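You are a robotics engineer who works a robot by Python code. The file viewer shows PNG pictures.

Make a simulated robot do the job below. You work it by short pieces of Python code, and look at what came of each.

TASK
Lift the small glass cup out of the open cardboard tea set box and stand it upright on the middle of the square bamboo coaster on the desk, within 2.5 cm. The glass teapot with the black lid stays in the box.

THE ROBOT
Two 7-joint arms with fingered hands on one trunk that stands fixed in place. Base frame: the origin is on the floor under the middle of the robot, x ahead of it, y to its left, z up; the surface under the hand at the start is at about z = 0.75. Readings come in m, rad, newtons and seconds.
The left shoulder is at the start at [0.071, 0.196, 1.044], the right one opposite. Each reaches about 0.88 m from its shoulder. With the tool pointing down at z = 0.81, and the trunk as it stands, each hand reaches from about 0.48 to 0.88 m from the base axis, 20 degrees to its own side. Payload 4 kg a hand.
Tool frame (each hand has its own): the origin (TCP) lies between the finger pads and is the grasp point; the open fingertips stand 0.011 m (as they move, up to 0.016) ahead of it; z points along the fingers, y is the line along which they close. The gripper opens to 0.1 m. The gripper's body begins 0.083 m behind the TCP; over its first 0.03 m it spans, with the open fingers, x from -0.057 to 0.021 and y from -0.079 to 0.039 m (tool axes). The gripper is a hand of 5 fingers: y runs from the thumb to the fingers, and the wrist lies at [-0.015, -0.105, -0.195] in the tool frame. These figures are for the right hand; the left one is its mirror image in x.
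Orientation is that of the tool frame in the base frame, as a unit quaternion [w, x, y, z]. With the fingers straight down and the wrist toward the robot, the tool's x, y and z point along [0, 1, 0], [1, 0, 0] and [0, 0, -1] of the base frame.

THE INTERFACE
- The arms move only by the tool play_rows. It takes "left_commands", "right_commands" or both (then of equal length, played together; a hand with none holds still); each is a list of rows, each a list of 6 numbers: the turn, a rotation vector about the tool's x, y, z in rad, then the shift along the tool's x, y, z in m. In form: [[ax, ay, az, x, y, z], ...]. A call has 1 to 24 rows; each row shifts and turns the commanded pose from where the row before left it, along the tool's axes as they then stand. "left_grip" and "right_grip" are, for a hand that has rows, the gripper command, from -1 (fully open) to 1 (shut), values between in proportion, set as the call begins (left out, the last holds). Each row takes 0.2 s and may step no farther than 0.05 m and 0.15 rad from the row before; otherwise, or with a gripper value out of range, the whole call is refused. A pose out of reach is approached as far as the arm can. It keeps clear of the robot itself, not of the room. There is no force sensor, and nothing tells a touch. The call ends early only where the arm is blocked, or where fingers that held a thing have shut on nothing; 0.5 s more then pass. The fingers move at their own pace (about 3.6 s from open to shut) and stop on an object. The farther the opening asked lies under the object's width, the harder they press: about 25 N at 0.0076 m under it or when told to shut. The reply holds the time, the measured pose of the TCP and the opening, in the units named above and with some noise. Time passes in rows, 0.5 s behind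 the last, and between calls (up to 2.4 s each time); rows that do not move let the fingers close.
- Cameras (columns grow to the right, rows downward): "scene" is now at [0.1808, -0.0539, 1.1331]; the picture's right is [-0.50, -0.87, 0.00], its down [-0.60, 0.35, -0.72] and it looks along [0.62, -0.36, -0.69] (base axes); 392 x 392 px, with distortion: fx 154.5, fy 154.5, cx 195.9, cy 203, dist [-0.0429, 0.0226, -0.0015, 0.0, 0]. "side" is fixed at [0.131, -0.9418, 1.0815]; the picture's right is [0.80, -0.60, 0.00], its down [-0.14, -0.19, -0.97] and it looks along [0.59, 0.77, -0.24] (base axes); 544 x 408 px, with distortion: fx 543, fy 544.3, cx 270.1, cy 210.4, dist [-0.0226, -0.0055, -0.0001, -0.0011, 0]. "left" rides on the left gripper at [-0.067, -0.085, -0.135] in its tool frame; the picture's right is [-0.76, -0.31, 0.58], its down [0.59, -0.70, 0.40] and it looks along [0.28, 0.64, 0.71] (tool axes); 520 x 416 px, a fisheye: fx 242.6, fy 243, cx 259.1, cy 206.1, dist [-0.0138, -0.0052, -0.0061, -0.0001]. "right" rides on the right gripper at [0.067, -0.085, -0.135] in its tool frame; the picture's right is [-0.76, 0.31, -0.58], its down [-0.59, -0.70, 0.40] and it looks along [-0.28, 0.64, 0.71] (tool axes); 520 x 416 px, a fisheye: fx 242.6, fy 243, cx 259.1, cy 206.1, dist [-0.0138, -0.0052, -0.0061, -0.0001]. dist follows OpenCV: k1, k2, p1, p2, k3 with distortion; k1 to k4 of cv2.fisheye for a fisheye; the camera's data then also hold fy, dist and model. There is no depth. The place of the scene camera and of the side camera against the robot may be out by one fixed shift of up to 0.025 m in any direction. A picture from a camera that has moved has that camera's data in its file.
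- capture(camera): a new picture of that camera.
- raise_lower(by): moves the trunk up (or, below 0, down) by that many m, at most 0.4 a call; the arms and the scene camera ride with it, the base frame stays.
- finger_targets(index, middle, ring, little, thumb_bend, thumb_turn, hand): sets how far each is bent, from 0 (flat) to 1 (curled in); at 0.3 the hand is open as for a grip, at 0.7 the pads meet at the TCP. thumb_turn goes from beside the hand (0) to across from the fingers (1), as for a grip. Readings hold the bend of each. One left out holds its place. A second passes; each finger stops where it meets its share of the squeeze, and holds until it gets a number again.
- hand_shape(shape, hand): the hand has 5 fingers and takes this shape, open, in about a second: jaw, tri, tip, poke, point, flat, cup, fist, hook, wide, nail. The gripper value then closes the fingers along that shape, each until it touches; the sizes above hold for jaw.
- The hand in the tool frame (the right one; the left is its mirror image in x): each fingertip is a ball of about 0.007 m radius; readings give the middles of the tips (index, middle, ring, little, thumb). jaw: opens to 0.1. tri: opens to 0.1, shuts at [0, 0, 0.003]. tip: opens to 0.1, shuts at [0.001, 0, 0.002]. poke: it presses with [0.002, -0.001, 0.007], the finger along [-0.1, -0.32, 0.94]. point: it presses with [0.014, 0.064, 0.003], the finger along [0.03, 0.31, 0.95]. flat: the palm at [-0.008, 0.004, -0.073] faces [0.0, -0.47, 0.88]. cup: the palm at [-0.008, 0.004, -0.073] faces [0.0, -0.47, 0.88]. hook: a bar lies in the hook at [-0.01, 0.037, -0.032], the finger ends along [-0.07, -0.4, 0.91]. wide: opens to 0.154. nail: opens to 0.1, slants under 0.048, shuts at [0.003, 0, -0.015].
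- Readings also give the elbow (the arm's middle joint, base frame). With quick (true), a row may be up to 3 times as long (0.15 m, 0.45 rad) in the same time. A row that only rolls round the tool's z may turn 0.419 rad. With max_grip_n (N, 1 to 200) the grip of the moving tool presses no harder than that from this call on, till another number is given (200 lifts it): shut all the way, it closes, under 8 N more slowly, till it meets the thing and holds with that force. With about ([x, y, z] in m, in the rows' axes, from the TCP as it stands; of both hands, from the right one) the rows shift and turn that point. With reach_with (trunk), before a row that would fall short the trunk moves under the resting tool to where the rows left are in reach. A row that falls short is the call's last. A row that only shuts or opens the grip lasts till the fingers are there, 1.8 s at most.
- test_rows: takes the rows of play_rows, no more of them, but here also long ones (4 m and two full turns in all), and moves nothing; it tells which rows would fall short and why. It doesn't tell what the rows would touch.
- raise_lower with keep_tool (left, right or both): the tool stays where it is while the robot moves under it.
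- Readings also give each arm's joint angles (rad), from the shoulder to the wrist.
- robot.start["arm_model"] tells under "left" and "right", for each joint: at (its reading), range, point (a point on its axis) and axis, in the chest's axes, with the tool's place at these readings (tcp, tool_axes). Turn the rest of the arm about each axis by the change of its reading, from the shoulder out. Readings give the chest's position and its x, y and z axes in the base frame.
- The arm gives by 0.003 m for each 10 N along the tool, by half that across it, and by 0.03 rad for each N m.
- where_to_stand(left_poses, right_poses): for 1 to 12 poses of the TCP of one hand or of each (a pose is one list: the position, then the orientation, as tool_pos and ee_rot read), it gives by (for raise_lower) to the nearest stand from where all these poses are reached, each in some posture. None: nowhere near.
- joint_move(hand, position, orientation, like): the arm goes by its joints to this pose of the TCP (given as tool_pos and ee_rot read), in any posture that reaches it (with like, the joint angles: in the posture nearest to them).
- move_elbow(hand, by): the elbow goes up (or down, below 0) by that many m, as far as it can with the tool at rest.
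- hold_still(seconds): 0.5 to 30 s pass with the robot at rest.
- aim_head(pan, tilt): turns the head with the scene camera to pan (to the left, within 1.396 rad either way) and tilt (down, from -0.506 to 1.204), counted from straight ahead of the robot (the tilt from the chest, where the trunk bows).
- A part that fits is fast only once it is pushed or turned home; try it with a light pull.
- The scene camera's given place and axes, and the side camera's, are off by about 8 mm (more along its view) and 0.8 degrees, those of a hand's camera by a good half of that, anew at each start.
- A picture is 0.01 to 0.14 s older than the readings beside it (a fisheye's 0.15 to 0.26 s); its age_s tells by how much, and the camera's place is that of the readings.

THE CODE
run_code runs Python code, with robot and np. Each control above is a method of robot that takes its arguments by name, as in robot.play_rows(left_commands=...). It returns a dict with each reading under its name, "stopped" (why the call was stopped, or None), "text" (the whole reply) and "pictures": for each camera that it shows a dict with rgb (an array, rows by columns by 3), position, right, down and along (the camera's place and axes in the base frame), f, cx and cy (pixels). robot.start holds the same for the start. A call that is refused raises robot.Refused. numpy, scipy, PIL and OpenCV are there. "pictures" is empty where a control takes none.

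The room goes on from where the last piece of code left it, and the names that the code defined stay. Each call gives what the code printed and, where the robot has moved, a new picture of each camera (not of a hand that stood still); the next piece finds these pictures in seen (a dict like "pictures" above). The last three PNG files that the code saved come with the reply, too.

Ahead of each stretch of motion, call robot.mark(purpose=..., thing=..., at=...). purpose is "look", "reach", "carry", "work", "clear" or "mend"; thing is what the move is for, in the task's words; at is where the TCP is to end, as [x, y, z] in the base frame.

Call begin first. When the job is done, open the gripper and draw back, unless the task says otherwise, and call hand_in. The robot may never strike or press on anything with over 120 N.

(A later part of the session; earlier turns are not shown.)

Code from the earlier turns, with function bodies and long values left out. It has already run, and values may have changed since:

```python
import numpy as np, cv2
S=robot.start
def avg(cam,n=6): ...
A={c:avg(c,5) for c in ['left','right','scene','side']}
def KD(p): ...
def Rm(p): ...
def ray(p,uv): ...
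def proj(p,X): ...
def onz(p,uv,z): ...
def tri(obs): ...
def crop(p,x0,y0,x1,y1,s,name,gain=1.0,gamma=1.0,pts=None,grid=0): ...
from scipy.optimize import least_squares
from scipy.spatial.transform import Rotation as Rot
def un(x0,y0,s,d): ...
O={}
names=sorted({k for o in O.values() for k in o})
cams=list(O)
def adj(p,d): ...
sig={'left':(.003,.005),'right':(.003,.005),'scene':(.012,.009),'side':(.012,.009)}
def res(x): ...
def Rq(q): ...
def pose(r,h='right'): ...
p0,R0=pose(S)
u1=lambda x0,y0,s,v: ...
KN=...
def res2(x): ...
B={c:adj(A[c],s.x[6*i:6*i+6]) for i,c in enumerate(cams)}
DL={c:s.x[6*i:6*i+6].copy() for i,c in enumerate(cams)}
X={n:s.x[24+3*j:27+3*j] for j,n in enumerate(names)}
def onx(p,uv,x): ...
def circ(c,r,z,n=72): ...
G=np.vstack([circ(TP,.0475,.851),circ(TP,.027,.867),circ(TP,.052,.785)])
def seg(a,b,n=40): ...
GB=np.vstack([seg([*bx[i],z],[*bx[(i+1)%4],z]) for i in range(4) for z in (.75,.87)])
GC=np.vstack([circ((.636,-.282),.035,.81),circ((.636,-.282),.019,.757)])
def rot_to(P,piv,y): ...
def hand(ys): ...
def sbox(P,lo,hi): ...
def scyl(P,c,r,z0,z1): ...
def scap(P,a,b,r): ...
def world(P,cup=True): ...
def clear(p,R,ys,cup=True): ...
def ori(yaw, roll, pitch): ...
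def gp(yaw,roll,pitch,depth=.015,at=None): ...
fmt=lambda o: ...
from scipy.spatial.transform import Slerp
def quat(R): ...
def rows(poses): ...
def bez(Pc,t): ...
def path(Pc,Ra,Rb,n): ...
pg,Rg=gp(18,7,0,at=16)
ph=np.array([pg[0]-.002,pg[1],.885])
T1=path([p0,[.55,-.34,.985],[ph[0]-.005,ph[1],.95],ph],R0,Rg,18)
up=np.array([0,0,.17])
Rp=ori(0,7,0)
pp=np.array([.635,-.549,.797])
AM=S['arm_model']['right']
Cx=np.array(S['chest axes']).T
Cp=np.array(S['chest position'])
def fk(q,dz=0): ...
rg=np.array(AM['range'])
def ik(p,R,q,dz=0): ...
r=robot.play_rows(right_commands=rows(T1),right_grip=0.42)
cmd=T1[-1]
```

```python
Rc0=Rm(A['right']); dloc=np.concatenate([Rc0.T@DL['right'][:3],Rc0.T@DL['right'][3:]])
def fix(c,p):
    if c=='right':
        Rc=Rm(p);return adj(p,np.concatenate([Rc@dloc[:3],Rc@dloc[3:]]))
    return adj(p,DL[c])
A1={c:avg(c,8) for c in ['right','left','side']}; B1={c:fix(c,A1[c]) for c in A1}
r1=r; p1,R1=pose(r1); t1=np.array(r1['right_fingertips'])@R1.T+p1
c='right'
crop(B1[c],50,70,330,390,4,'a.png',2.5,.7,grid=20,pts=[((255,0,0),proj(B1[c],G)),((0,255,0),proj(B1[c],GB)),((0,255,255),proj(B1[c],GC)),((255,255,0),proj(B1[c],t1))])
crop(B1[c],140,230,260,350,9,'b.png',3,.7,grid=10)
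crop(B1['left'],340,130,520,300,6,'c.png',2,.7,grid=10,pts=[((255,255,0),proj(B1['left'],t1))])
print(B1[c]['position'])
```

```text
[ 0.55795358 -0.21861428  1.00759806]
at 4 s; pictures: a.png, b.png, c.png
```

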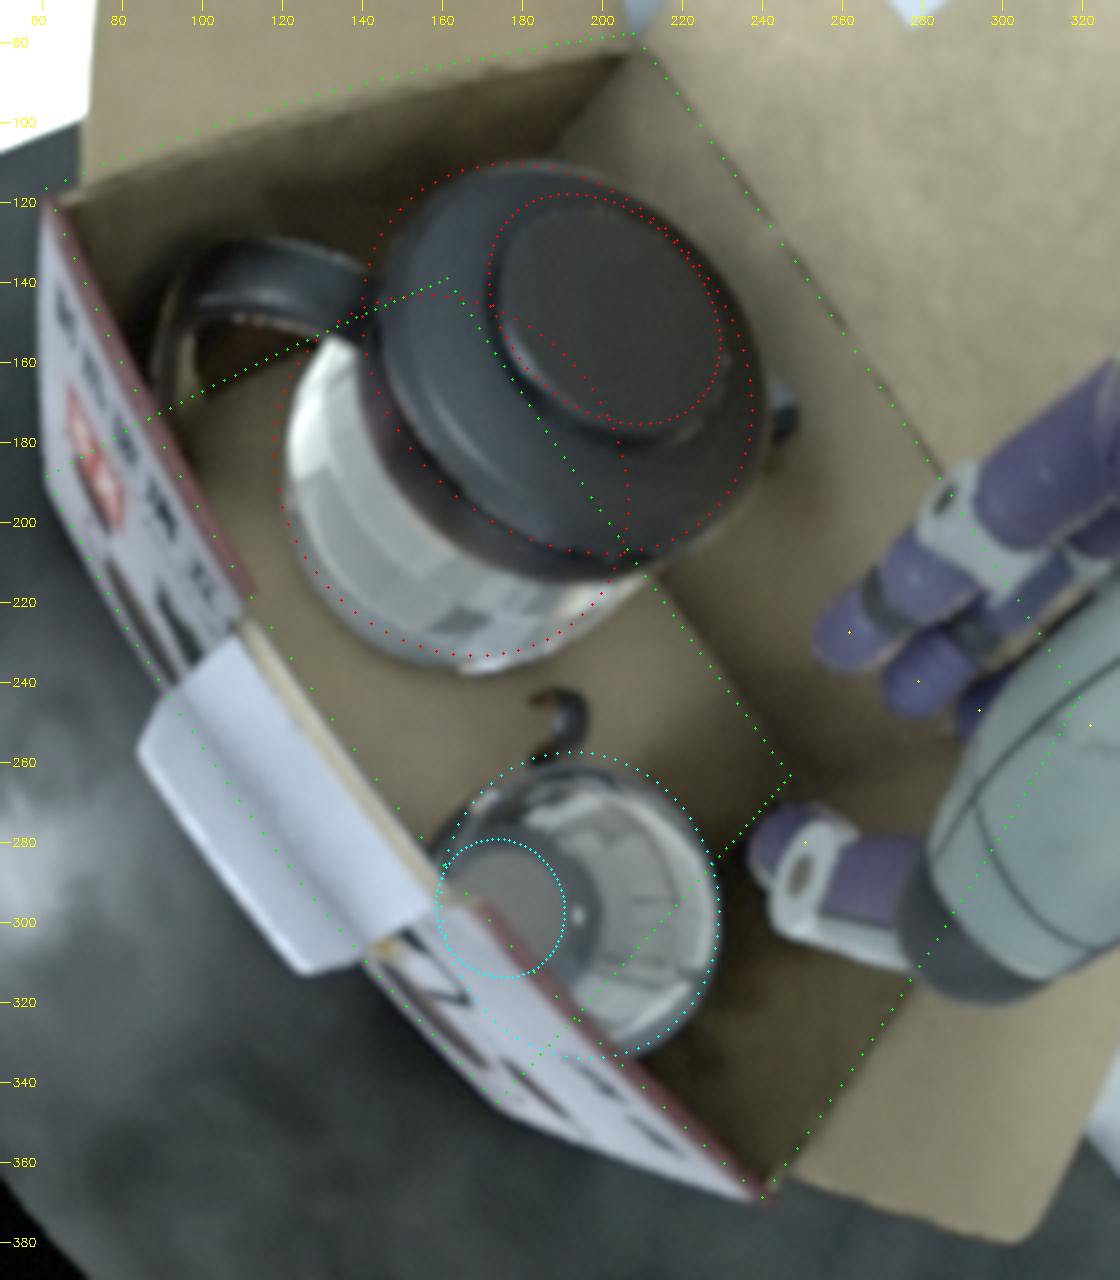

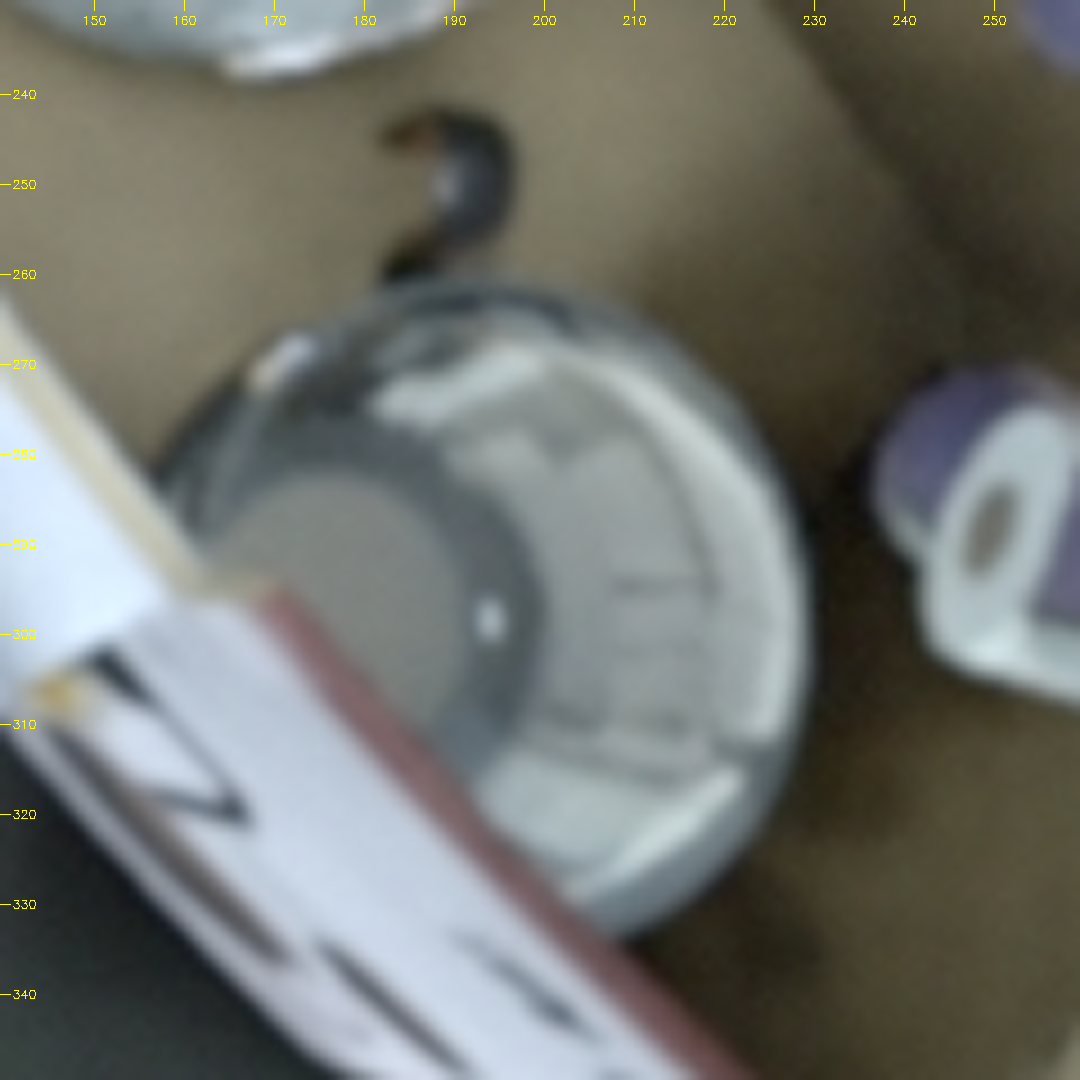

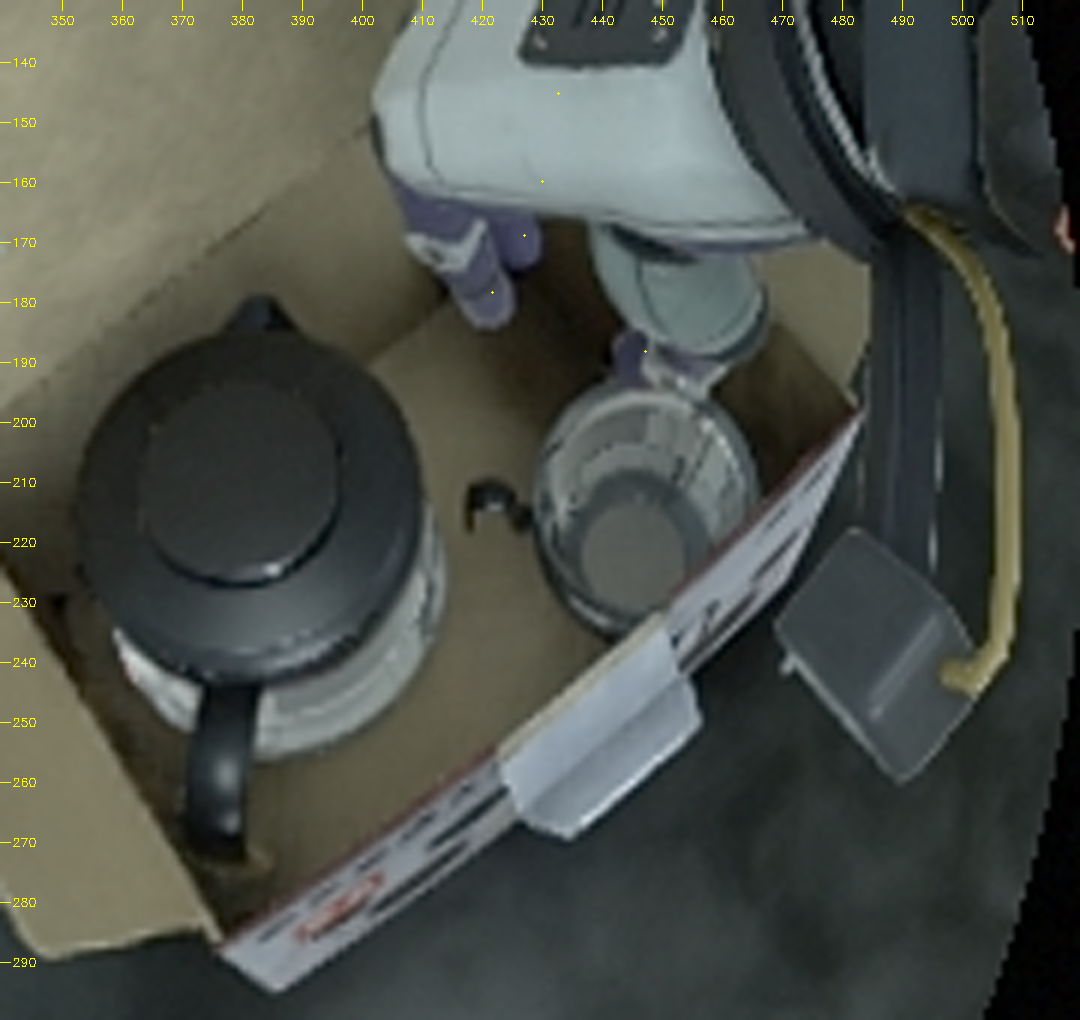

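```python
V=[(c,A[c],dict(O[c]),KN[c]) for c in cams]
V[0][2].update(un(340,130,6,dict(tabL=(570,840),tabR=(702,720),knob=(238,478),cb=(633,554),spout=(262,298),hd=(490,495))))
V[3][2].update(un(180,160,6,dict(knob=(508,231))))
V.append(('right',A1['right'],un(50,70,4,dict(FLt=(50,202),FRt=(768,1200),BLt=(637,50),FLb=(45,480),FRb=(497,1110),rff=(1022,1243),tabL=(136,750),tabR=(305,976),knob=(614,322),cb=(503,918),spout=(796,405),hd=(572,712))),
   [(t1[i],u1(50,70,4,v)) for i,v in [(0,(850,636)),(1,(919,682)),(4,(795,850))]]))
V.append(('left',A1['left'],{},[(t1[i],u1(340,130,6,v)) for i,v in [(0,(490,304)),(1,(517,246)),(4,(637,357))]]))
def adjl(p,d):
    Rc=Rm(p);return adj(p,np.concatenate([Rc@d[:3],Rc@d[3:]]))
def bundle():
    global names,X,DLo,VB
    names=sorted({k for v in V for k in v[2]}); nv=len(V); o=24+6*nv
    Xi={n:tri([(v[1],v[2][n]) for v in V if n in v[2]])[0] for n in names}
    def cam(x,k):
        c=V[k][0];i=cams.index(c);return adjl(V[k][1],x[6*i:6*i+6]+(x[24+6*k:30+6*k] if c=='right' else 0))
    def f(x):
        r=[]
        for i,c in enumerate(cams): d=x[6*i:6*i+6]; r+=list(d[:3]/sig[c][0])+list(d[3:]/sig[c][1])
        for k,v in enumerate(V):
            r+=list(x[24+6*k:27+6*k]/.0005)+list(x[27+6*k:30+6*k]/.002)
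            q=cam(x,k)
            for n,uv in v[2].items():
                j=names.index(n);Y=x[o+3*j:o+3*j+3]; sg=np.hypot(.5,.0007*q['f']/np.linalg.norm(Y-q['position']))
                r+=list((proj(q,Y)[0]-uv)/sg)
            for Xk,uv in v[3]: r+=list((proj(q,Xk)[0]-uv)/np.hypot(.6,.001*q['f']/np.linalg.norm(Xk-q['position'])))
        z=lambda n:x[o+3*names.index(n)+2]
        r+=[(z('FLb')-z('FRb'))/.001,(z('desk')-z('FRb'))/.001,(z('FLt')-z('FRt'))/.001,(z('BLt')-z('FRt'))/.001,(z('BRt')-z('FRt'))/.001]
        return np.array(r)
    s=least_squares(f,np.concatenate([np.zeros(o)]+[Xi[n] for n in names]));print(s.cost,len(s.fun))
    X={n:s.x[o+3*j:o+3*j+3] for j,n in enumerate(names)};DLo={c:s.x[6*i:6*i+6] for i,c in enumerate(cams)};VB=[cam(s.x,k) for k in range(nv)]
bundle()
for n in names: print(n,X[n].round(4))
print({c:d.round(4) for c,d in DLo.items()})
fix=lambda c,p:adjl(p,DLo[c])
rimR=[u1(140,230,9,v) for v in [(600,298),(700,362),(770,460),(808,570),(812,660),(790,770),(730,870),(640,935),(490,280)]]
rimL=[(447,192.3),(429.3,210),(465.5,211),(435,197.5),(460,198),(441,193.5),(454,194)]
for z in [.795,.80,.805,.81,.815]:
    for q,U in [(VB[0],rimL),(VB[4],rimR)]:
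        pts=np.array([onz(q,uv,z) for uv in U])
        f=least_squares(lambda c:np.hypot(pts[:,0]-c[0],pts[:,1]-c[1])-c[2],[.636,-.282,.03]);print(z,f.x.round(4),np.abs(f.fun).max().round(4))
print(onz(VB[0],V[0][2]['cb'],.758),onz(VB[4],V[4][2]['cb'],.758))
```

```text
42.43344043463318 259
BLt [ 0.7465 -0.1188  0.8699]
BRt [ 0.7472 -0.321   0.8714]
FLb [ 0.5975 -0.1168  0.7496]
FLt [ 0.5982 -0.1189  0.8696]
FRb [ 0.5974 -0.3239  0.7494]
FRt [ 0.5993 -0.322   0.8702]
cb [ 0.6413 -0.2889  0.7396]
cc [ 0.6019 -0.5502  0.7535]
desk [ 7.466e-01 -3.000e-04  7.494e-01]
hd [ 0.6704 -0.248   0.7982]
knob [ 0.6924 -0.1829  0.8663]
lfb [ 0.7348 -0.0864  0.8966]
lff [ 0.6143 -0.0852  0.896 ]
lidR [ 0.7459 -0.3196  1.0201]
rfb [ 0.7364 -0.3527  0.8965]
rff [ 0.6141 -0.354   0.8985]
sL [ 0.7445 -0.153   0.9393]
sR [ 0.7449 -0.2848  0.9397]
spout [ 0.7345 -0.2187  0.8575]
tabL [ 0.5729 -0.2009  0.8489]
tabR [ 0.5734 -0.244   0.8506]
{'left': array([-0.0012, -0.0033,  0.0008,  0.0029, -0.0036, -0.0086]), 'right': array([-0.0027, -0.0024,  0.0023, -0.0005, -0.0032,  0.0019]), 'scene': array([-0.0092,  0.0132,  0.0016, -0.0073,  0.0041, -0.0009]), 'side': array([-0.0026, -0.0001,  0.0248, -0.006 ,  0.0026, -0.0035])}
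0.795 [ 0.6407 -0.2887  0.0352] 0.0002
0.795 [ 0.6421 -0.289   0.0376] 0.0003
0.8 [ 0.6394 -0.2869  0.0347] 0.0002
0.8 [ 0.6401 -0.2873  0.0367] 0.0003
0.805 [ 0.6382 -0.2852  0.0343] 0.0002
0.805 [ 0.6382 -0.2857  0.0358] 0.0003
0.81 [ 0.6369 -0.2834  0.0339] 0.0002
0.81 [ 0.6362 -0.284   0.035 ] 0.0003
0.815 [ 0.6357 -0.2816  0.0334] 0.0002
0.815 [ 0.6342 -0.2823  0.0341] 0.0003
[ 0.63767893 -0.28403009  0.758     ] [ 0.63523631 -0.28356309  0.758     ]
at 4 s; pictures: none, as the robot has not moved
```

```python
TP=np.array([.693,-.183]); CUP=dict(c=np.array([.6367,-.284]),r=.033,z=.809,ha=np.radians(47))
def world(P,cup=True):
    W={'front':sbox(P,[.597,-.323,.75],[.601,-.118,.87]),'rwall':sbox(P,[.597,-.324,.75],[.747,-.320,.87]),
    'back':np.minimum(sbox(P,[.743,-.9,.75],[.8,0,1.5]),sbox(P,[.725,-.321,1.016],[.747,-.118,1.023])),
    'pot':np.min([scyl(P,TP,.0475,.83,.854),scyl(P,TP,.028,.83,.867),scyl(P,TP,.053,.755,.82),scap(P,[.72,-.207,.845],[.735,-.219,.853],.007)],0)}
    Q=P.copy();Q[:,0]=P[:,0]-np.clip(P[:,0],.605,.74);W['flap']=scap(Q,[0,-.322,.87],[0,-.354,.898],.002)
    if cup:
        h=np.array([np.cos(CUP['ha']),np.sin(CUP['ha'])]);d=P[:,:2]-CUP['c']
        Q=np.stack([d@h,d@[-h[1],h[0]],P[:,2]],1);W['handle']=sbox(Q,[.034,-.003,.77],[.057,.003,.803])
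    return W
for yaw,roll,pitch,at in [(18,7,0,16),(18,7,0,18),(19,6,0,19),(20,5,0,20),(19,6,-3,19),(20,5,-3,20),(21,4,0,21)]:
    p,R=gp(yaw,roll,pitch,at=at)
    print(yaw,roll,pitch,at,p.round(4),'shut',fmt(clear(p,R,[.009,.009,.009,.010,-.01])))
    print('     open',fmt(clear(p,R,[.021,.02,.022,.024,-.021])))
for v in [(790,1165),(850,1080),(905,1000)]: print(onz(VB[4],u1(50,70,4,v),.87))
```

```text
18 7 0 16 [ 0.668  -0.2736  0.7969] shut front:19.0(thu) rwall:3.1(lit) back:30.6(pal) pot:8.4(ind) flap:5.0(lit) handle:4.6(ind)
     open front:17.1(thu) rwall:5.4(lit) back:30.6(pal) pot:7.5(ind) flap:5.8(lit) handle:9.2(ind)
18 7 0 18 [ 0.6677 -0.2725  0.7969] shut front:18.7(thu) rwall:4.2(lit) back:30.9(pal) pot:7.3(ind) flap:6.1(lit) handle:3.6(ind)
     open front:16.7(thu) rwall:6.5(lit) back:30.9(pal) pot:6.4(ind) flap:6.9(lit) handle:8.2(ind)
19 6 0 19 [ 0.6675 -0.272   0.7969] shut front:18.8(thu) rwall:4.4(lit) back:30.5(pal) pot:7.6(ind) flap:6.0(lit) handle:3.0(ind)
     open front:16.9(thu) rwall:6.7(lit) back:30.5(pal) pot:6.7(ind) flap:6.8(lit) handle:7.5(ind)
20 5 0 20 [ 0.6673 -0.2715  0.7969] shut front:19.0(thu) rwall:4.6(lit) back:30.0(pal) pot:7.9(ind) flap:5.9(lit) handle:2.3(ind)
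     open front:17.1(thu) rwall:6.6(lit) back:30.0(pal) pot:6.9(ind) flap:6.8(lit) handle:6.8(ind)
19 6 -3 19 [ 0.6673 -0.2721  0.7969] shut front:14.9(thu) rwall:3.7(lit) back:34.6(pal) pot:9.3(ind) flap:4.8(lit) handle:2.7(ind)
     open front:13.0(thu) rwall:5.6(lit) back:33.1(lit) pot:8.2(ind) flap:5.6(lit) handle:7.3(ind)
20 5 -3 20 [ 0.6671 -0.2716  0.7969] shut front:15.1(thu) rwall:3.8(lit) back:34.1(pal) pot:9.6(ind) flap:4.6(lit) handle:2.1(ind)
     open front:13.2(thu) rwall:5.4(lit) back:32.7(lit) pot:8.6(ind) flap:5.5(lit) handle:6.7(ind)
21 4 0 21 [ 0.6671 -0.271   0.7969] shut front:19.2(thu) rwall:4.8(lit) back:29.5(pal) pot:8.2(ind) flap:5.9(lit) handle:1.7(ind)
     open front:17.3(thu) rwall:6.5(lit) back:29.5(pal) pot:7.1(ind) flap:6.5(lit) handle:6.1(ind)
[ 0.60686114 -0.32230365  0.87      ]
[ 0.62761092 -0.3224222   0.87      ]
[ 0.64862567 -0.32283158  0.87      ]
at 4 s; pictures: none, as the robot has not moved
```

```python
pg,Rg=gp(19,6.5,0,at=19)
pc,Rc=pose(r1)
T2=path([pc,[pg[0],pg[1],.86],[pg[0],pg[1],.825]],Rc,Rg,7)
robot.mark(purpose="reach",thing="small glass cup",at=[float(v) for v in pg])
r2=robot.play_rows(right_commands=rows(T2))
def rep(r):
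    for k in ['stopped','time_s','right_tool_pos','right_ee_rot','right_opening','right_bend','right_fingertips','right_joint angles']: print(k,r[k])
rep(r2);print(pg,np.round(quat(Rg),3))
A2={c:avg(c,8) for c in ['right','left','side']}; B2={c:fix(c,A2[c]) for c in A2}
p2,R2=pose(r2); t2=np.array(r2['right_fingertips'])@R2.T+p2
GC=np.vstack([circ(CUP['c'],.0345,.809),circ(CUP['c'],.019,.757)]);G=np.vstack([circ(TP,.0475,.851),circ(TP,.027,.8665),circ(TP,.052,.785)])
c='right'
crop(B2[c],0,20,340,400,3,'a.png',2.5,.7,grid=20,pts=[((255,0,0),proj(B2[c],G)),((0,255,255),proj(B2[c],GC)),((255,255,0),proj(B2[c],t2))])
crop(B2[c],150,180,300,330,7,'b.png',3,.7,grid=10)
crop(B2['left'],340,130,520,300,6,'c.png',2,.7,grid=10,pts=[((255,255,0),proj(B2['left'],t2))])
```

```text
stopped None
time_s 6.1
right_tool_pos [0.6651, -0.2731, 0.8254]
right_ee_rot [0.047, 0.581, 0.811, -0.035]
right_opening 0.0257
right_bend [0.58, 0.58, 0.58, 0.59, 0.59, 1.0]
right_fingertips [[0.0059, 0.021, 0.0045], [-0.011, 0.0204, 0.0034], [-0.0255, 0.0223, 0.0015], [-0.0428, 0.0244, -0.0126], [-0.0003, -0.0212, 0.0033]]
right_joint angles [-0.913, 2.325, 0.761, 1.599, 1.468, -0.576, 0.511]
[ 0.66746807 -0.2719957   0.79686751] [ 0.046  0.58   0.813 -0.033]
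at 6 s; pictures: scene, right, side, a.png, b.png, c.png
```

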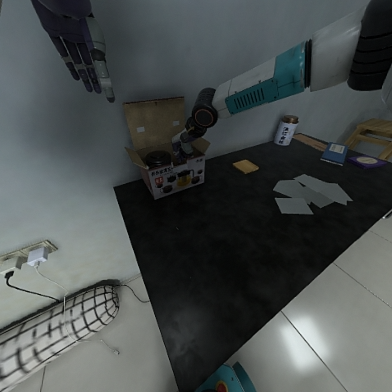

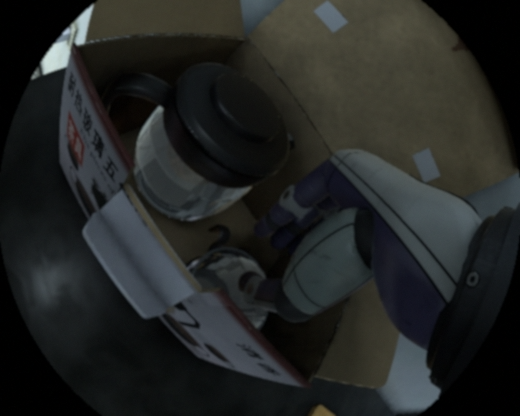

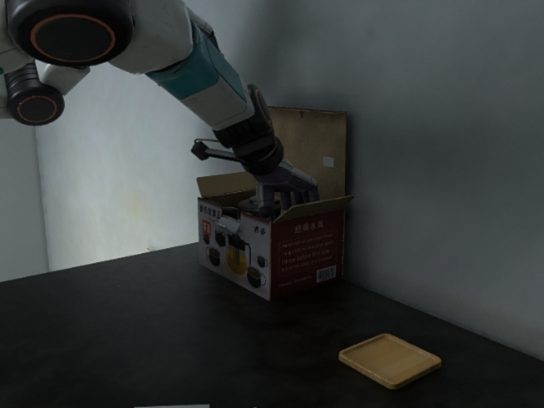

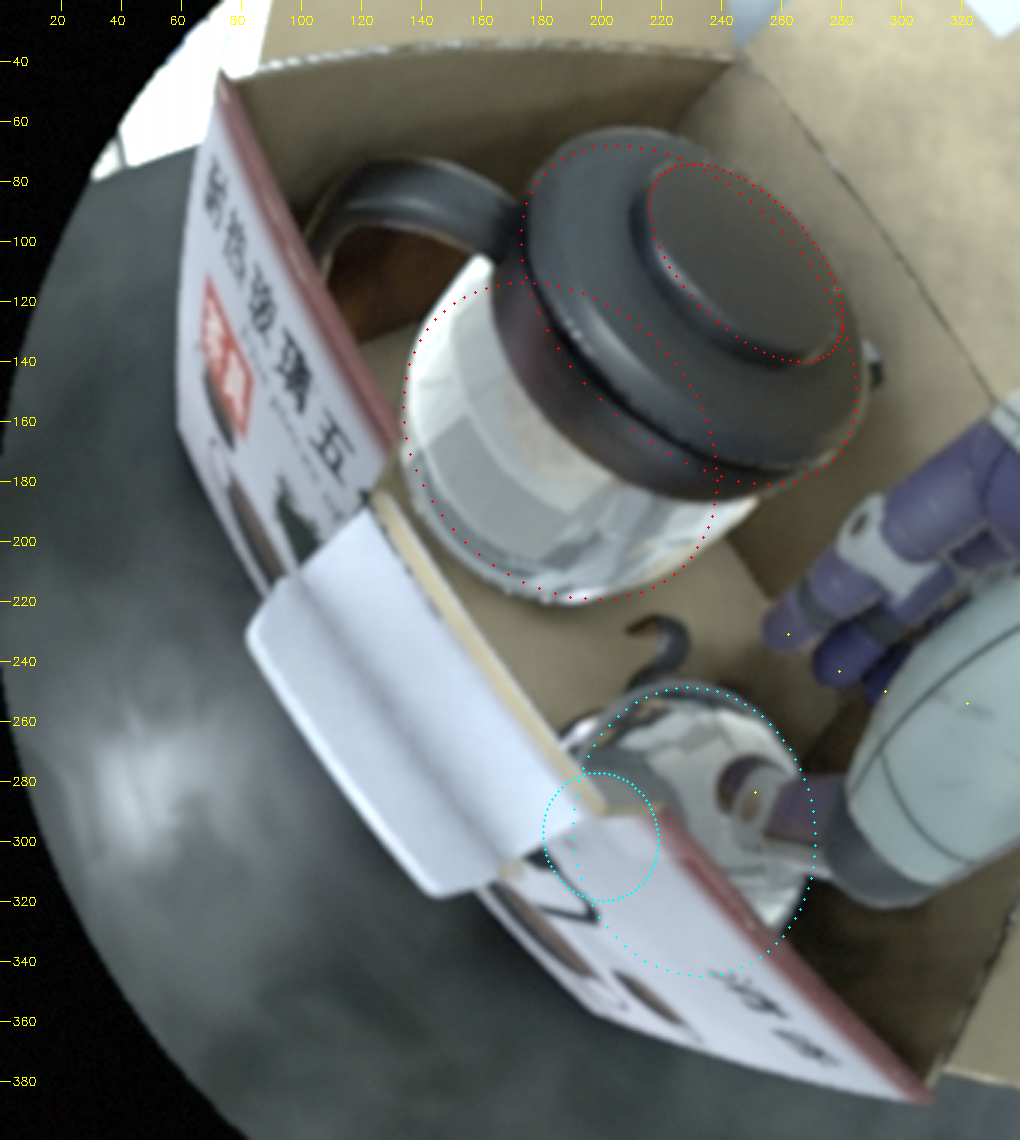

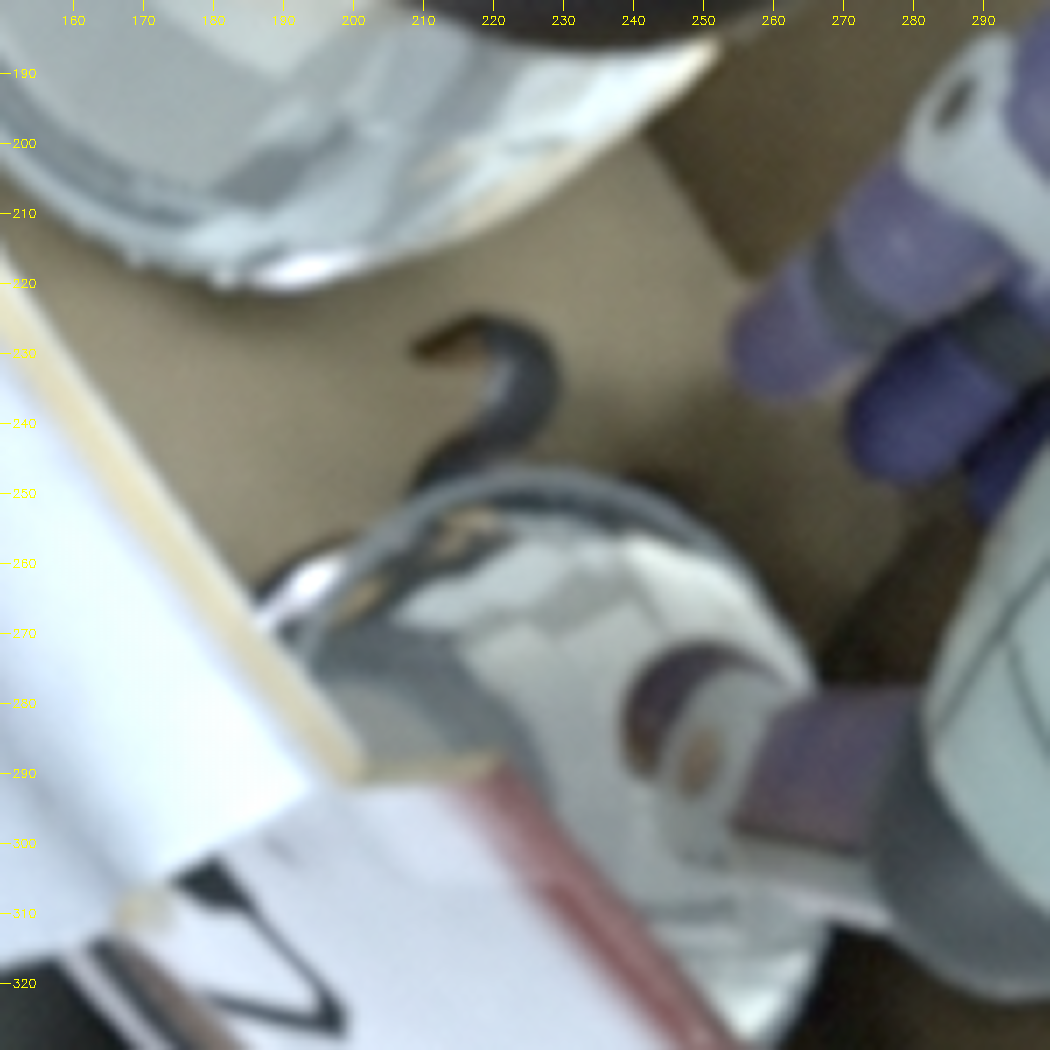

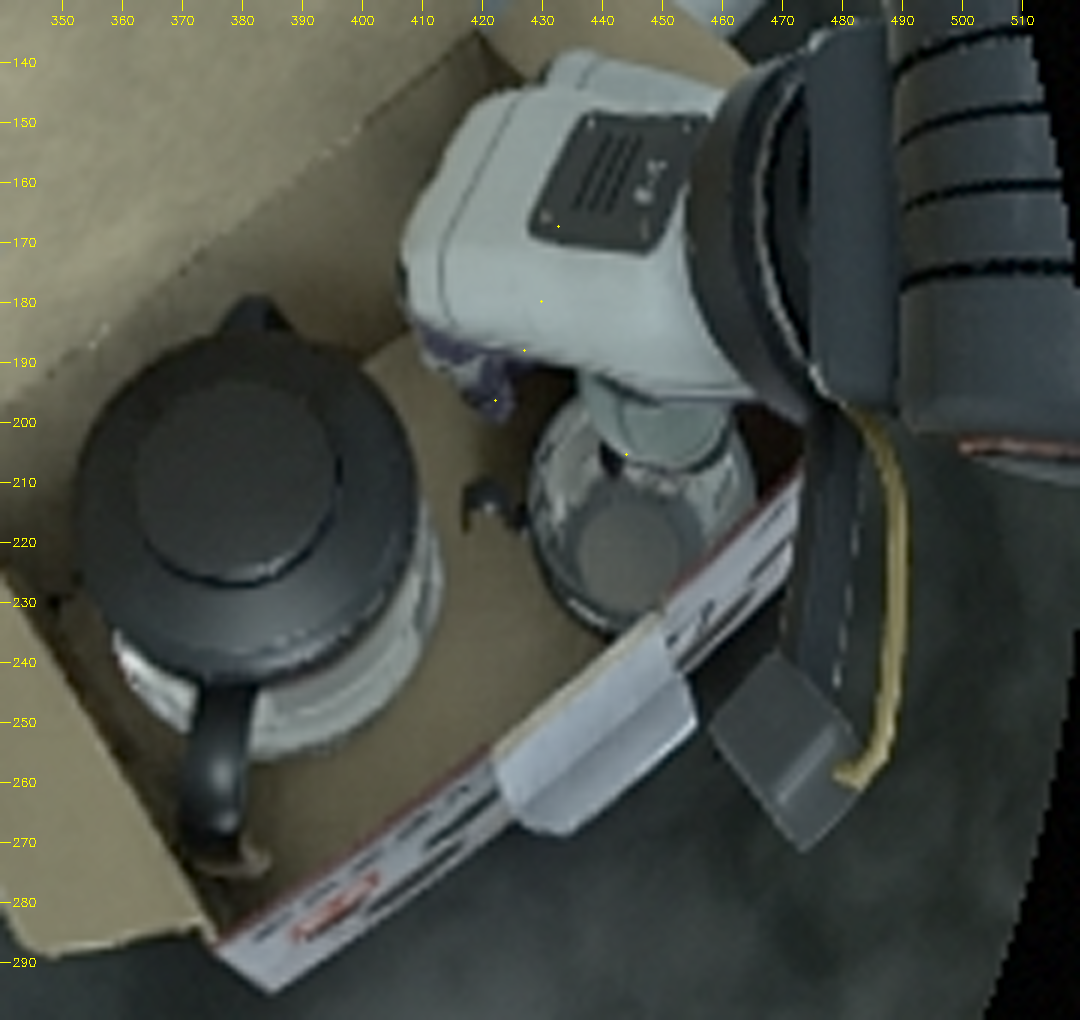

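```python
for i in range(3):
    rr=robot.capture(camera='right'); print(rr.get('right_tool_pos'),rr.get('right_ee_rot'),rr['pictures']['right']['position'])
for a,rr in [(A,S),(A1,r1),(A2,r2)]:
    p,R=pose(rr);print((R.T@(a['right']['position']-p)).round(4),(fk(rr['right_joint angles'])[0]-p).round(4))
V.append(('right',A2['right'],un(0,20,3,dict(FLt=(222,75),FRt=(930,1097),BLt=(742,58),FLb=(178,425),FRb=(594,1012),tabL=(245,633),tabR=(435,899),knob=(745,258),spout=(879,366),hd=(674,636))),[]))
bundle()
for n in ['FRt','FRb','BRt','knob','hd','cc','cb']: print(n,X[n].round(4))
rimR2=[u1(150,180,7,v) for v in [(520,462),(600,470),(680,500),(745,558),(810,665),(830,935),(785,1030),(420,492),(345,560),(300,640)]]
for z in [.80,.805,.81,.815,.82]:
    for q,U in [(VB[0],rimL),(VB[4],rimR),(VB[6],rimR2)]:
        pts=np.array([onz(q,uv,z) for uv in U])
        f=least_squares(lambda c:np.hypot(pts[:,0]-c[0],pts[:,1]-c[1])-c[2],[.636,-.282,.03]);print(z,f.x.round(4),np.abs(f.fun).max().round(4))
def outline(q,p,R,ys):
    out=[]
    for n,(Pn,rr) in hand(ys).items():
        if n=='cam': continue
        for c_,r_ in zip(Pn@R.T+p,rr):
            d=c_-q['position'];d/=np.linalg.norm(d);a=np.cross(d,[0,0,1.]);a/=np.linalg.norm(a);b=np.cross(d,a)
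            t=np.linspace(0,6.28,16);out.append(c_+r_*(np.outer(np.cos(t),a)+np.outer(np.sin(t),b)))
    return proj(q,np.vstack(out))
ys=[.021,.0204,.0223,.0244,-.0212]
q=fix('left',A2['left']);crop(q,380,110,500,240,8,'a.png',2,.7,pts=[((255,0,0),outline(q,p2,R2,ys))])
q=fix('side',A2['side']);crop(q,230,130,360,240,8,'b.png',2.5,.7,pts=[((255,0,0),outline(q,p2,R2,ys))])
```

```text
None None [ 0.5576 -0.2223  0.9509]
None None [ 0.5576 -0.2223  0.9509]
None None [ 0.5576 -0.2223  0.9509]
[ 0.0661 -0.0884 -0.1367] [-0.0017 -0.0011  0.0008]
[ 0.0657 -0.0867 -0.1343] [-0.0013 -0.001  -0.0002]
[ 0.0674 -0.0857 -0.1341] [ 0.0006  0.0008 -0.0008]
48.106742448449744 285
FRt [ 0.5993 -0.322   0.8703]
FRb [ 0.5978 -0.3238  0.7492]
BRt [ 0.7473 -0.321   0.8714]
knob [ 0.6927 -0.1828  0.8654]
hd [ 0.6708 -0.2478  0.7974]
cc [ 0.6021 -0.5503  0.7534]
cb [ 0.642  -0.2893  0.7374]
0.8 [ 0.6396 -0.2867  0.0347] 0.0002
0.8 [ 0.6401 -0.2872  0.0367] 0.0003
0.8 [ 0.6417 -0.2866  0.0372] 0.0004
0.805 [ 0.6384 -0.285   0.0343] 0.0002
0.805 [ 0.6381 -0.2855  0.0358] 0.0003
0.805 [ 0.639  -0.2843  0.0359] 0.0004
0.81 [ 0.6371 -0.2832  0.0338] 0.0002
0.81 [ 0.6361 -0.2839  0.0349] 0.0003
0.81 [ 0.6362 -0.2821  0.0347] 0.0004
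0.815 [ 0.6358 -0.2814  0.0334] 0.0002
0.815 [ 0.6342 -0.2822  0.034 ] 0.0003
0.815 [ 0.6334 -0.2799  0.0334] 0.0004
0.82 [ 0.6346 -0.2796  0.033 ] 0.0002
0.82 [ 0.6322 -0.2805  0.0332] 0.0003
0.82 [ 0.6306 -0.2776  0.0322] 0.0004
at 6 s; pictures: a.png, b.png
```

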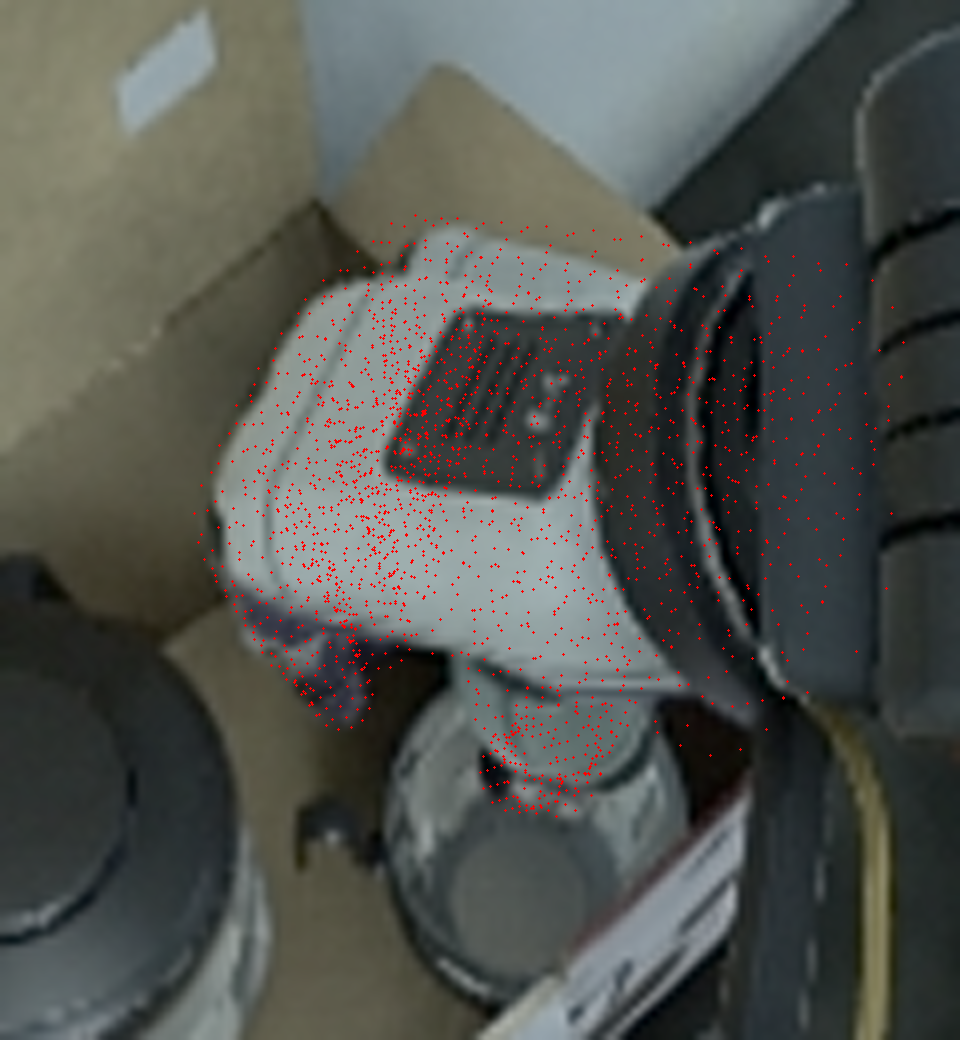

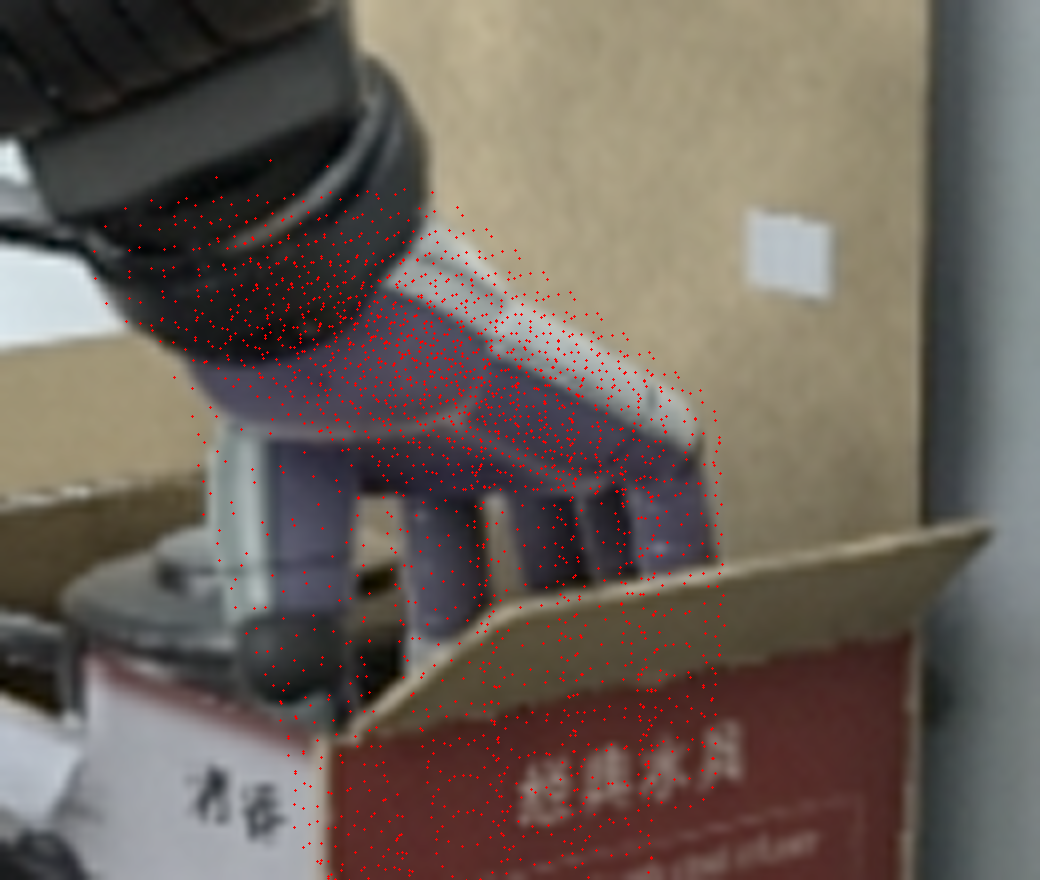

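```python
pc=np.array([.665,-.2728,.825]); tgt=np.array([.669,-.2713,.7962])
robot.mark(purpose="reach",thing="small glass cup",at=[float(v) for v in tgt])
r3=robot.play_rows(right_commands=rows(path([pc,[tgt[0],tgt[1],.815],tgt],R2,Rg,5)))
rep(r3)
if r3['stopped'] is None and np.linalg.norm(pose(r3)[0]-tgt)<.004:
    r4=robot.play_rows(right_commands=[[0]*6],right_grip=1,max_grip_n=20)
    print(r4['text'])
    A4={c:avg(c,6) for c in ['right','left']}; B4={c:fix(c,A4[c]) for c in A4}
    p4,R4=pose(r4); t4=np.array(r4['right_fingertips'])@R4.T+p4
    c='right'
    crop(B4[c],130,130,350,370,5,'a.png',3,.7,grid=20,pts=[((0,255,255),proj(B4[c],GC)),((255,255,0),proj(B4[c],t4))])
    crop(B4['left'],340,130,520,300,6,'c.png',2,.7,grid=10,pts=[((255,0,0),proj(B4['left'],G)),((0,255,255),proj(B4['left'],GC))])
```

```text
stopped None
time_s 7.5
right_tool_pos [0.6707, -0.2709, 0.7979]
right_ee_rot [0.047, 0.579, 0.813, -0.03]
right_opening 0.0257
right_bend [0.58, 0.58, 0.58, 0.59, 0.59, 1.0]
right_fingertips [[0.0059, 0.021, 0.0045], [-0.011, 0.0204, 0.0034], [-0.0255, 0.0223, 0.0015], [-0.0428, 0.0244, -0.0126], [-0.0003, -0.0212, 0.0033]]
right_joint angles [-0.97, 2.342, 0.75, 1.571, 1.428, -0.517, 0.543]
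time_s: 9.8
left_tool_pos: [0.6193, -0.0736, 1.0658]
left_ee_rot: [-0.001, 0.707, 0.707, -0.001]
left_opening: 0.0999
left_shape: jaw
left_bend: [0.3, 0.3, 0.3, 0.3, 0.3, 0.98]
left_fingertips: [[-0.006, 0.0547, 0.0006], [0.0106, 0.0575, 0.0034], [0.0272, 0.0572, 0.0002], [0.0435, 0.0526, -0.0208], [-0.0002, -0.0575, 0.0027]]
left_joint angles: [1.679, -0.072, -0.74, 1.333, 0.557, -2.009, 0.834]
left_elbow: [0.4125, 0.148, 1.0476]
right_tool_pos: [0.6707, -0.2711, 0.7979]
right_ee_rot: [0.047, 0.579, 0.813, -0.03]
right_opening: 0.0002
right_shape: jaw
right_bend: [0.71, 0.71, 0.72, 0.73, 0.7, 1.0]
right_fingertips: [[0.0066, 0.0064, 0.002], [-0.0113, 0.0039, 0.0037], [-0.0272, 0.0005, -0.0005], [-0.0429, 0.0027, -0.0133], [0.0006, -0.0064, 0.0022]]
right_joint angles: [-0.97, 2.342, 0.75, 1.571, 1.428, -0.517, 0.541]
right_elbow: [0.3109, -0.4281, 1.1277]
right joints allow a turn about the tool's z of: [1.222, 0.0]
trunk travel left (down, up): [-0.244, 0.503]
chest position: [0.0509, -0.0013, 1.0476]
chest axes: [[0.9854, 0.0001, -0.1701], [-0.0001, 1.0, 0.0001], [0.1701, -0.0001, 0.9854]]
head pan, tilt: [-0.522, 0.766]
at 10 s; pictures: scene, right, side, a.png, c.png
```

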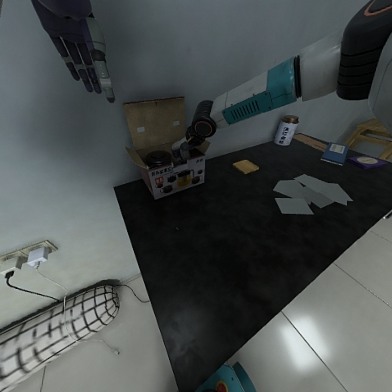

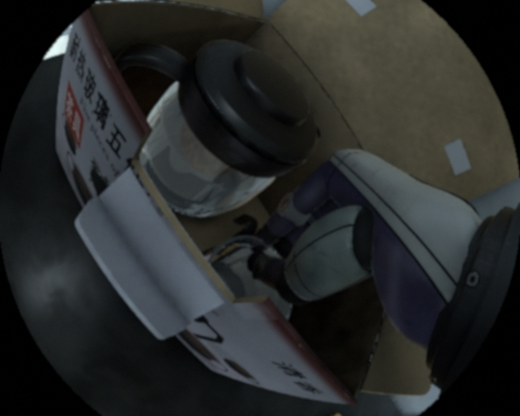

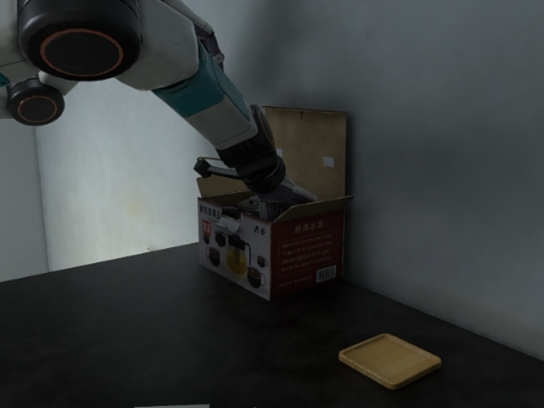

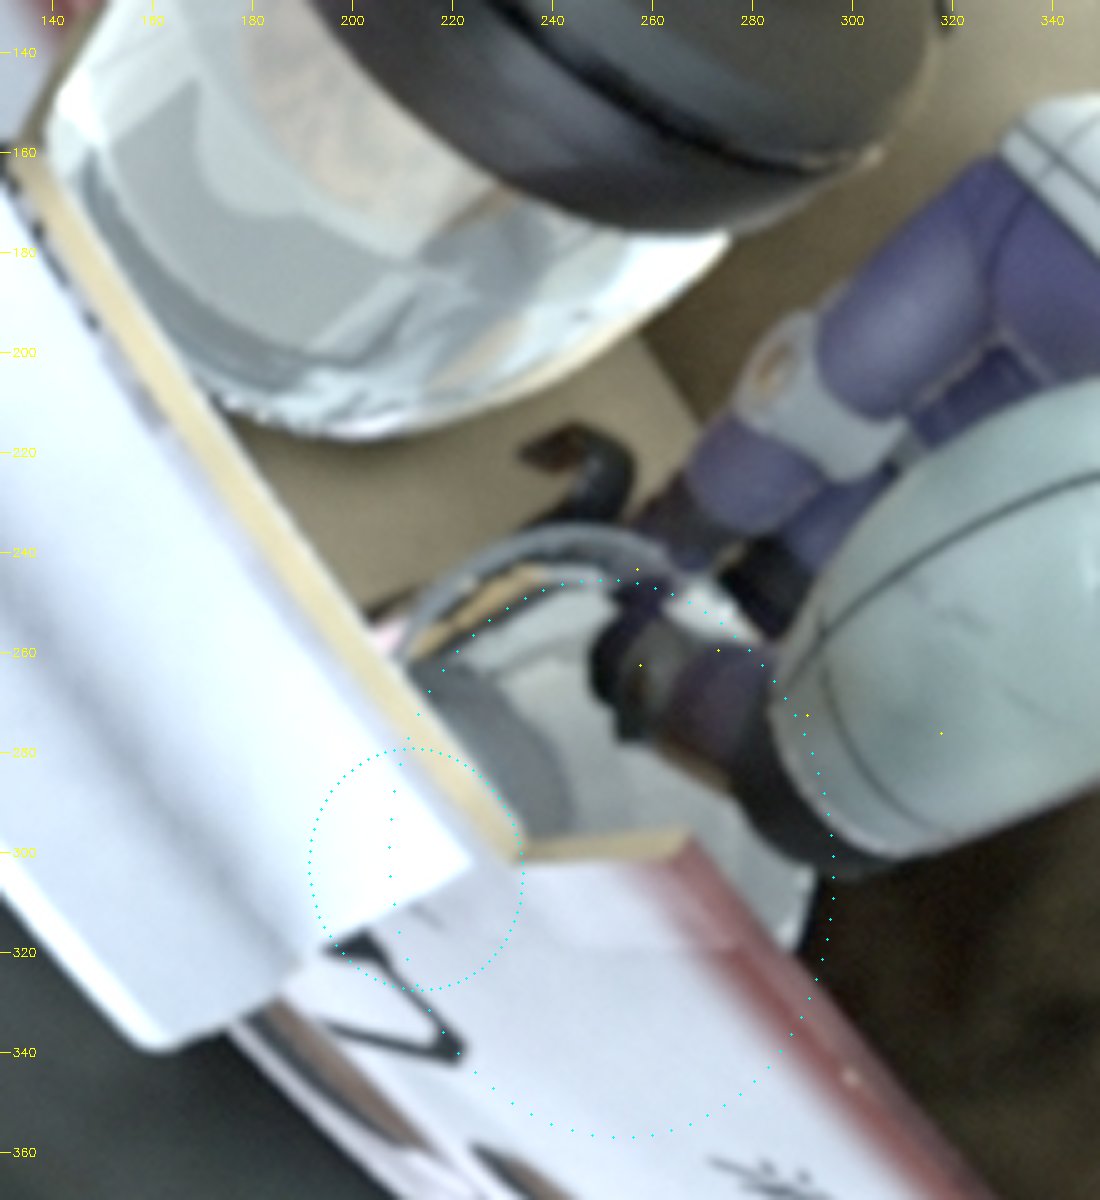

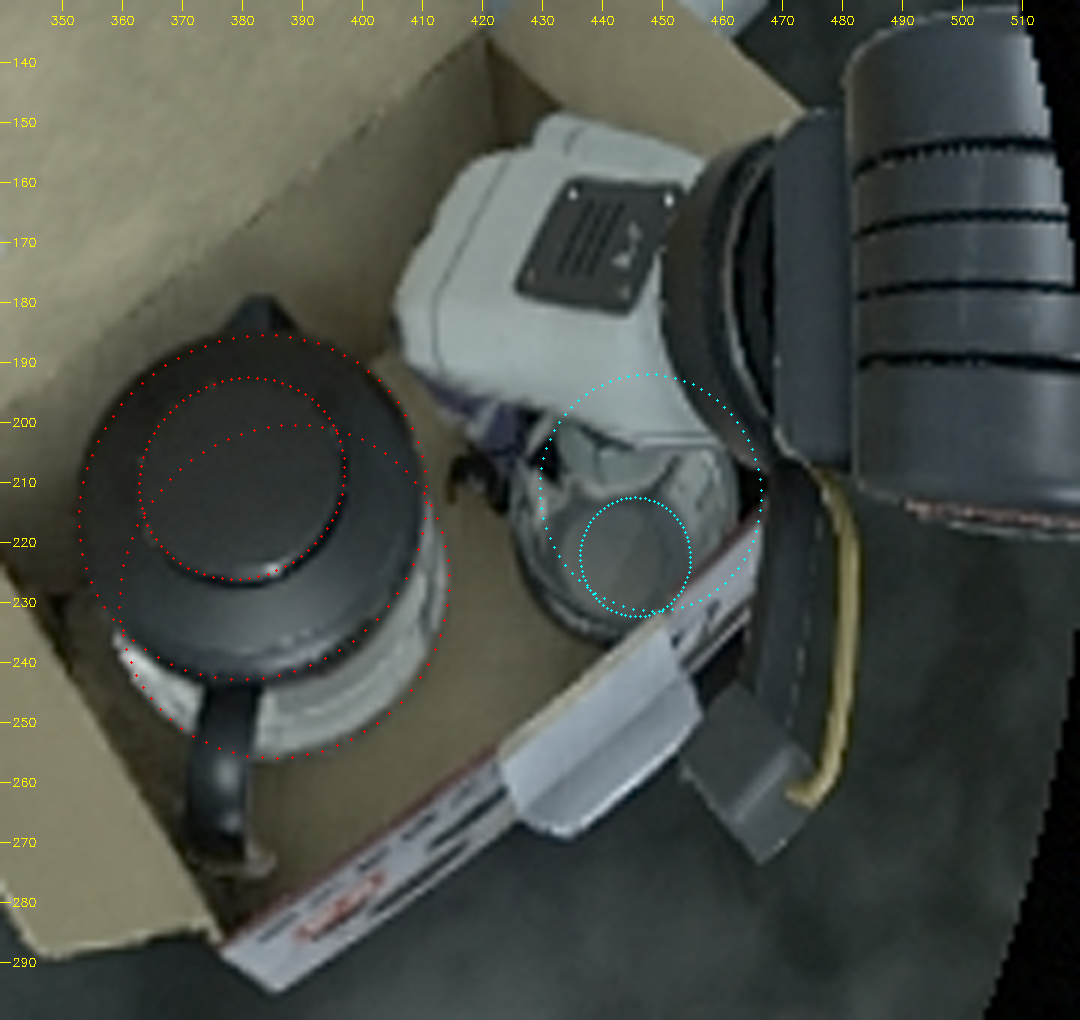

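```python
robot.mark(purpose="carry",thing="small glass cup",at=[0.634,-0.54,0.80])
r5=robot.play_rows(right_commands=rows(path([p4,p4+[.001,0,.025]],R4,R4,4)))
rep(r5)
A5={c:avg(c,6) for c in ['right','left']}; B5={c:fix(c,A5[c]) for c in A5}
p5,R5=pose(r5)
crop(B5['right'],130,130,350,370,5,'a.png',3,.7,grid=20)
crop(B5['left'],340,130,520,300,6,'c.png',2,.7,grid=10,pts=[((255,0,0),proj(B5['left'],G))])
```

```text
stopped None
time_s 11.1
right_tool_pos [0.6721, -0.2693, 0.8223]
right_ee_rot [0.043, 0.577, 0.815, -0.03]
right_opening 0.0002
right_bend [0.72, 0.71, 0.72, 0.73, 0.71, 1.0]
right_fingertips [[0.0106, 0.0021, 0.0022], [-0.013, 0.0031, 0.0035], [-0.0272, 0.0005, -0.0005], [-0.0429, 0.0027, -0.0133], [0.0005, -0.007, 0.0028]]
right_joint angles [-0.93, 2.337, 0.768, 1.567, 1.511, -0.56, 0.469]
at 11 s; pictures: scene, right, side, a.png, c.png
```

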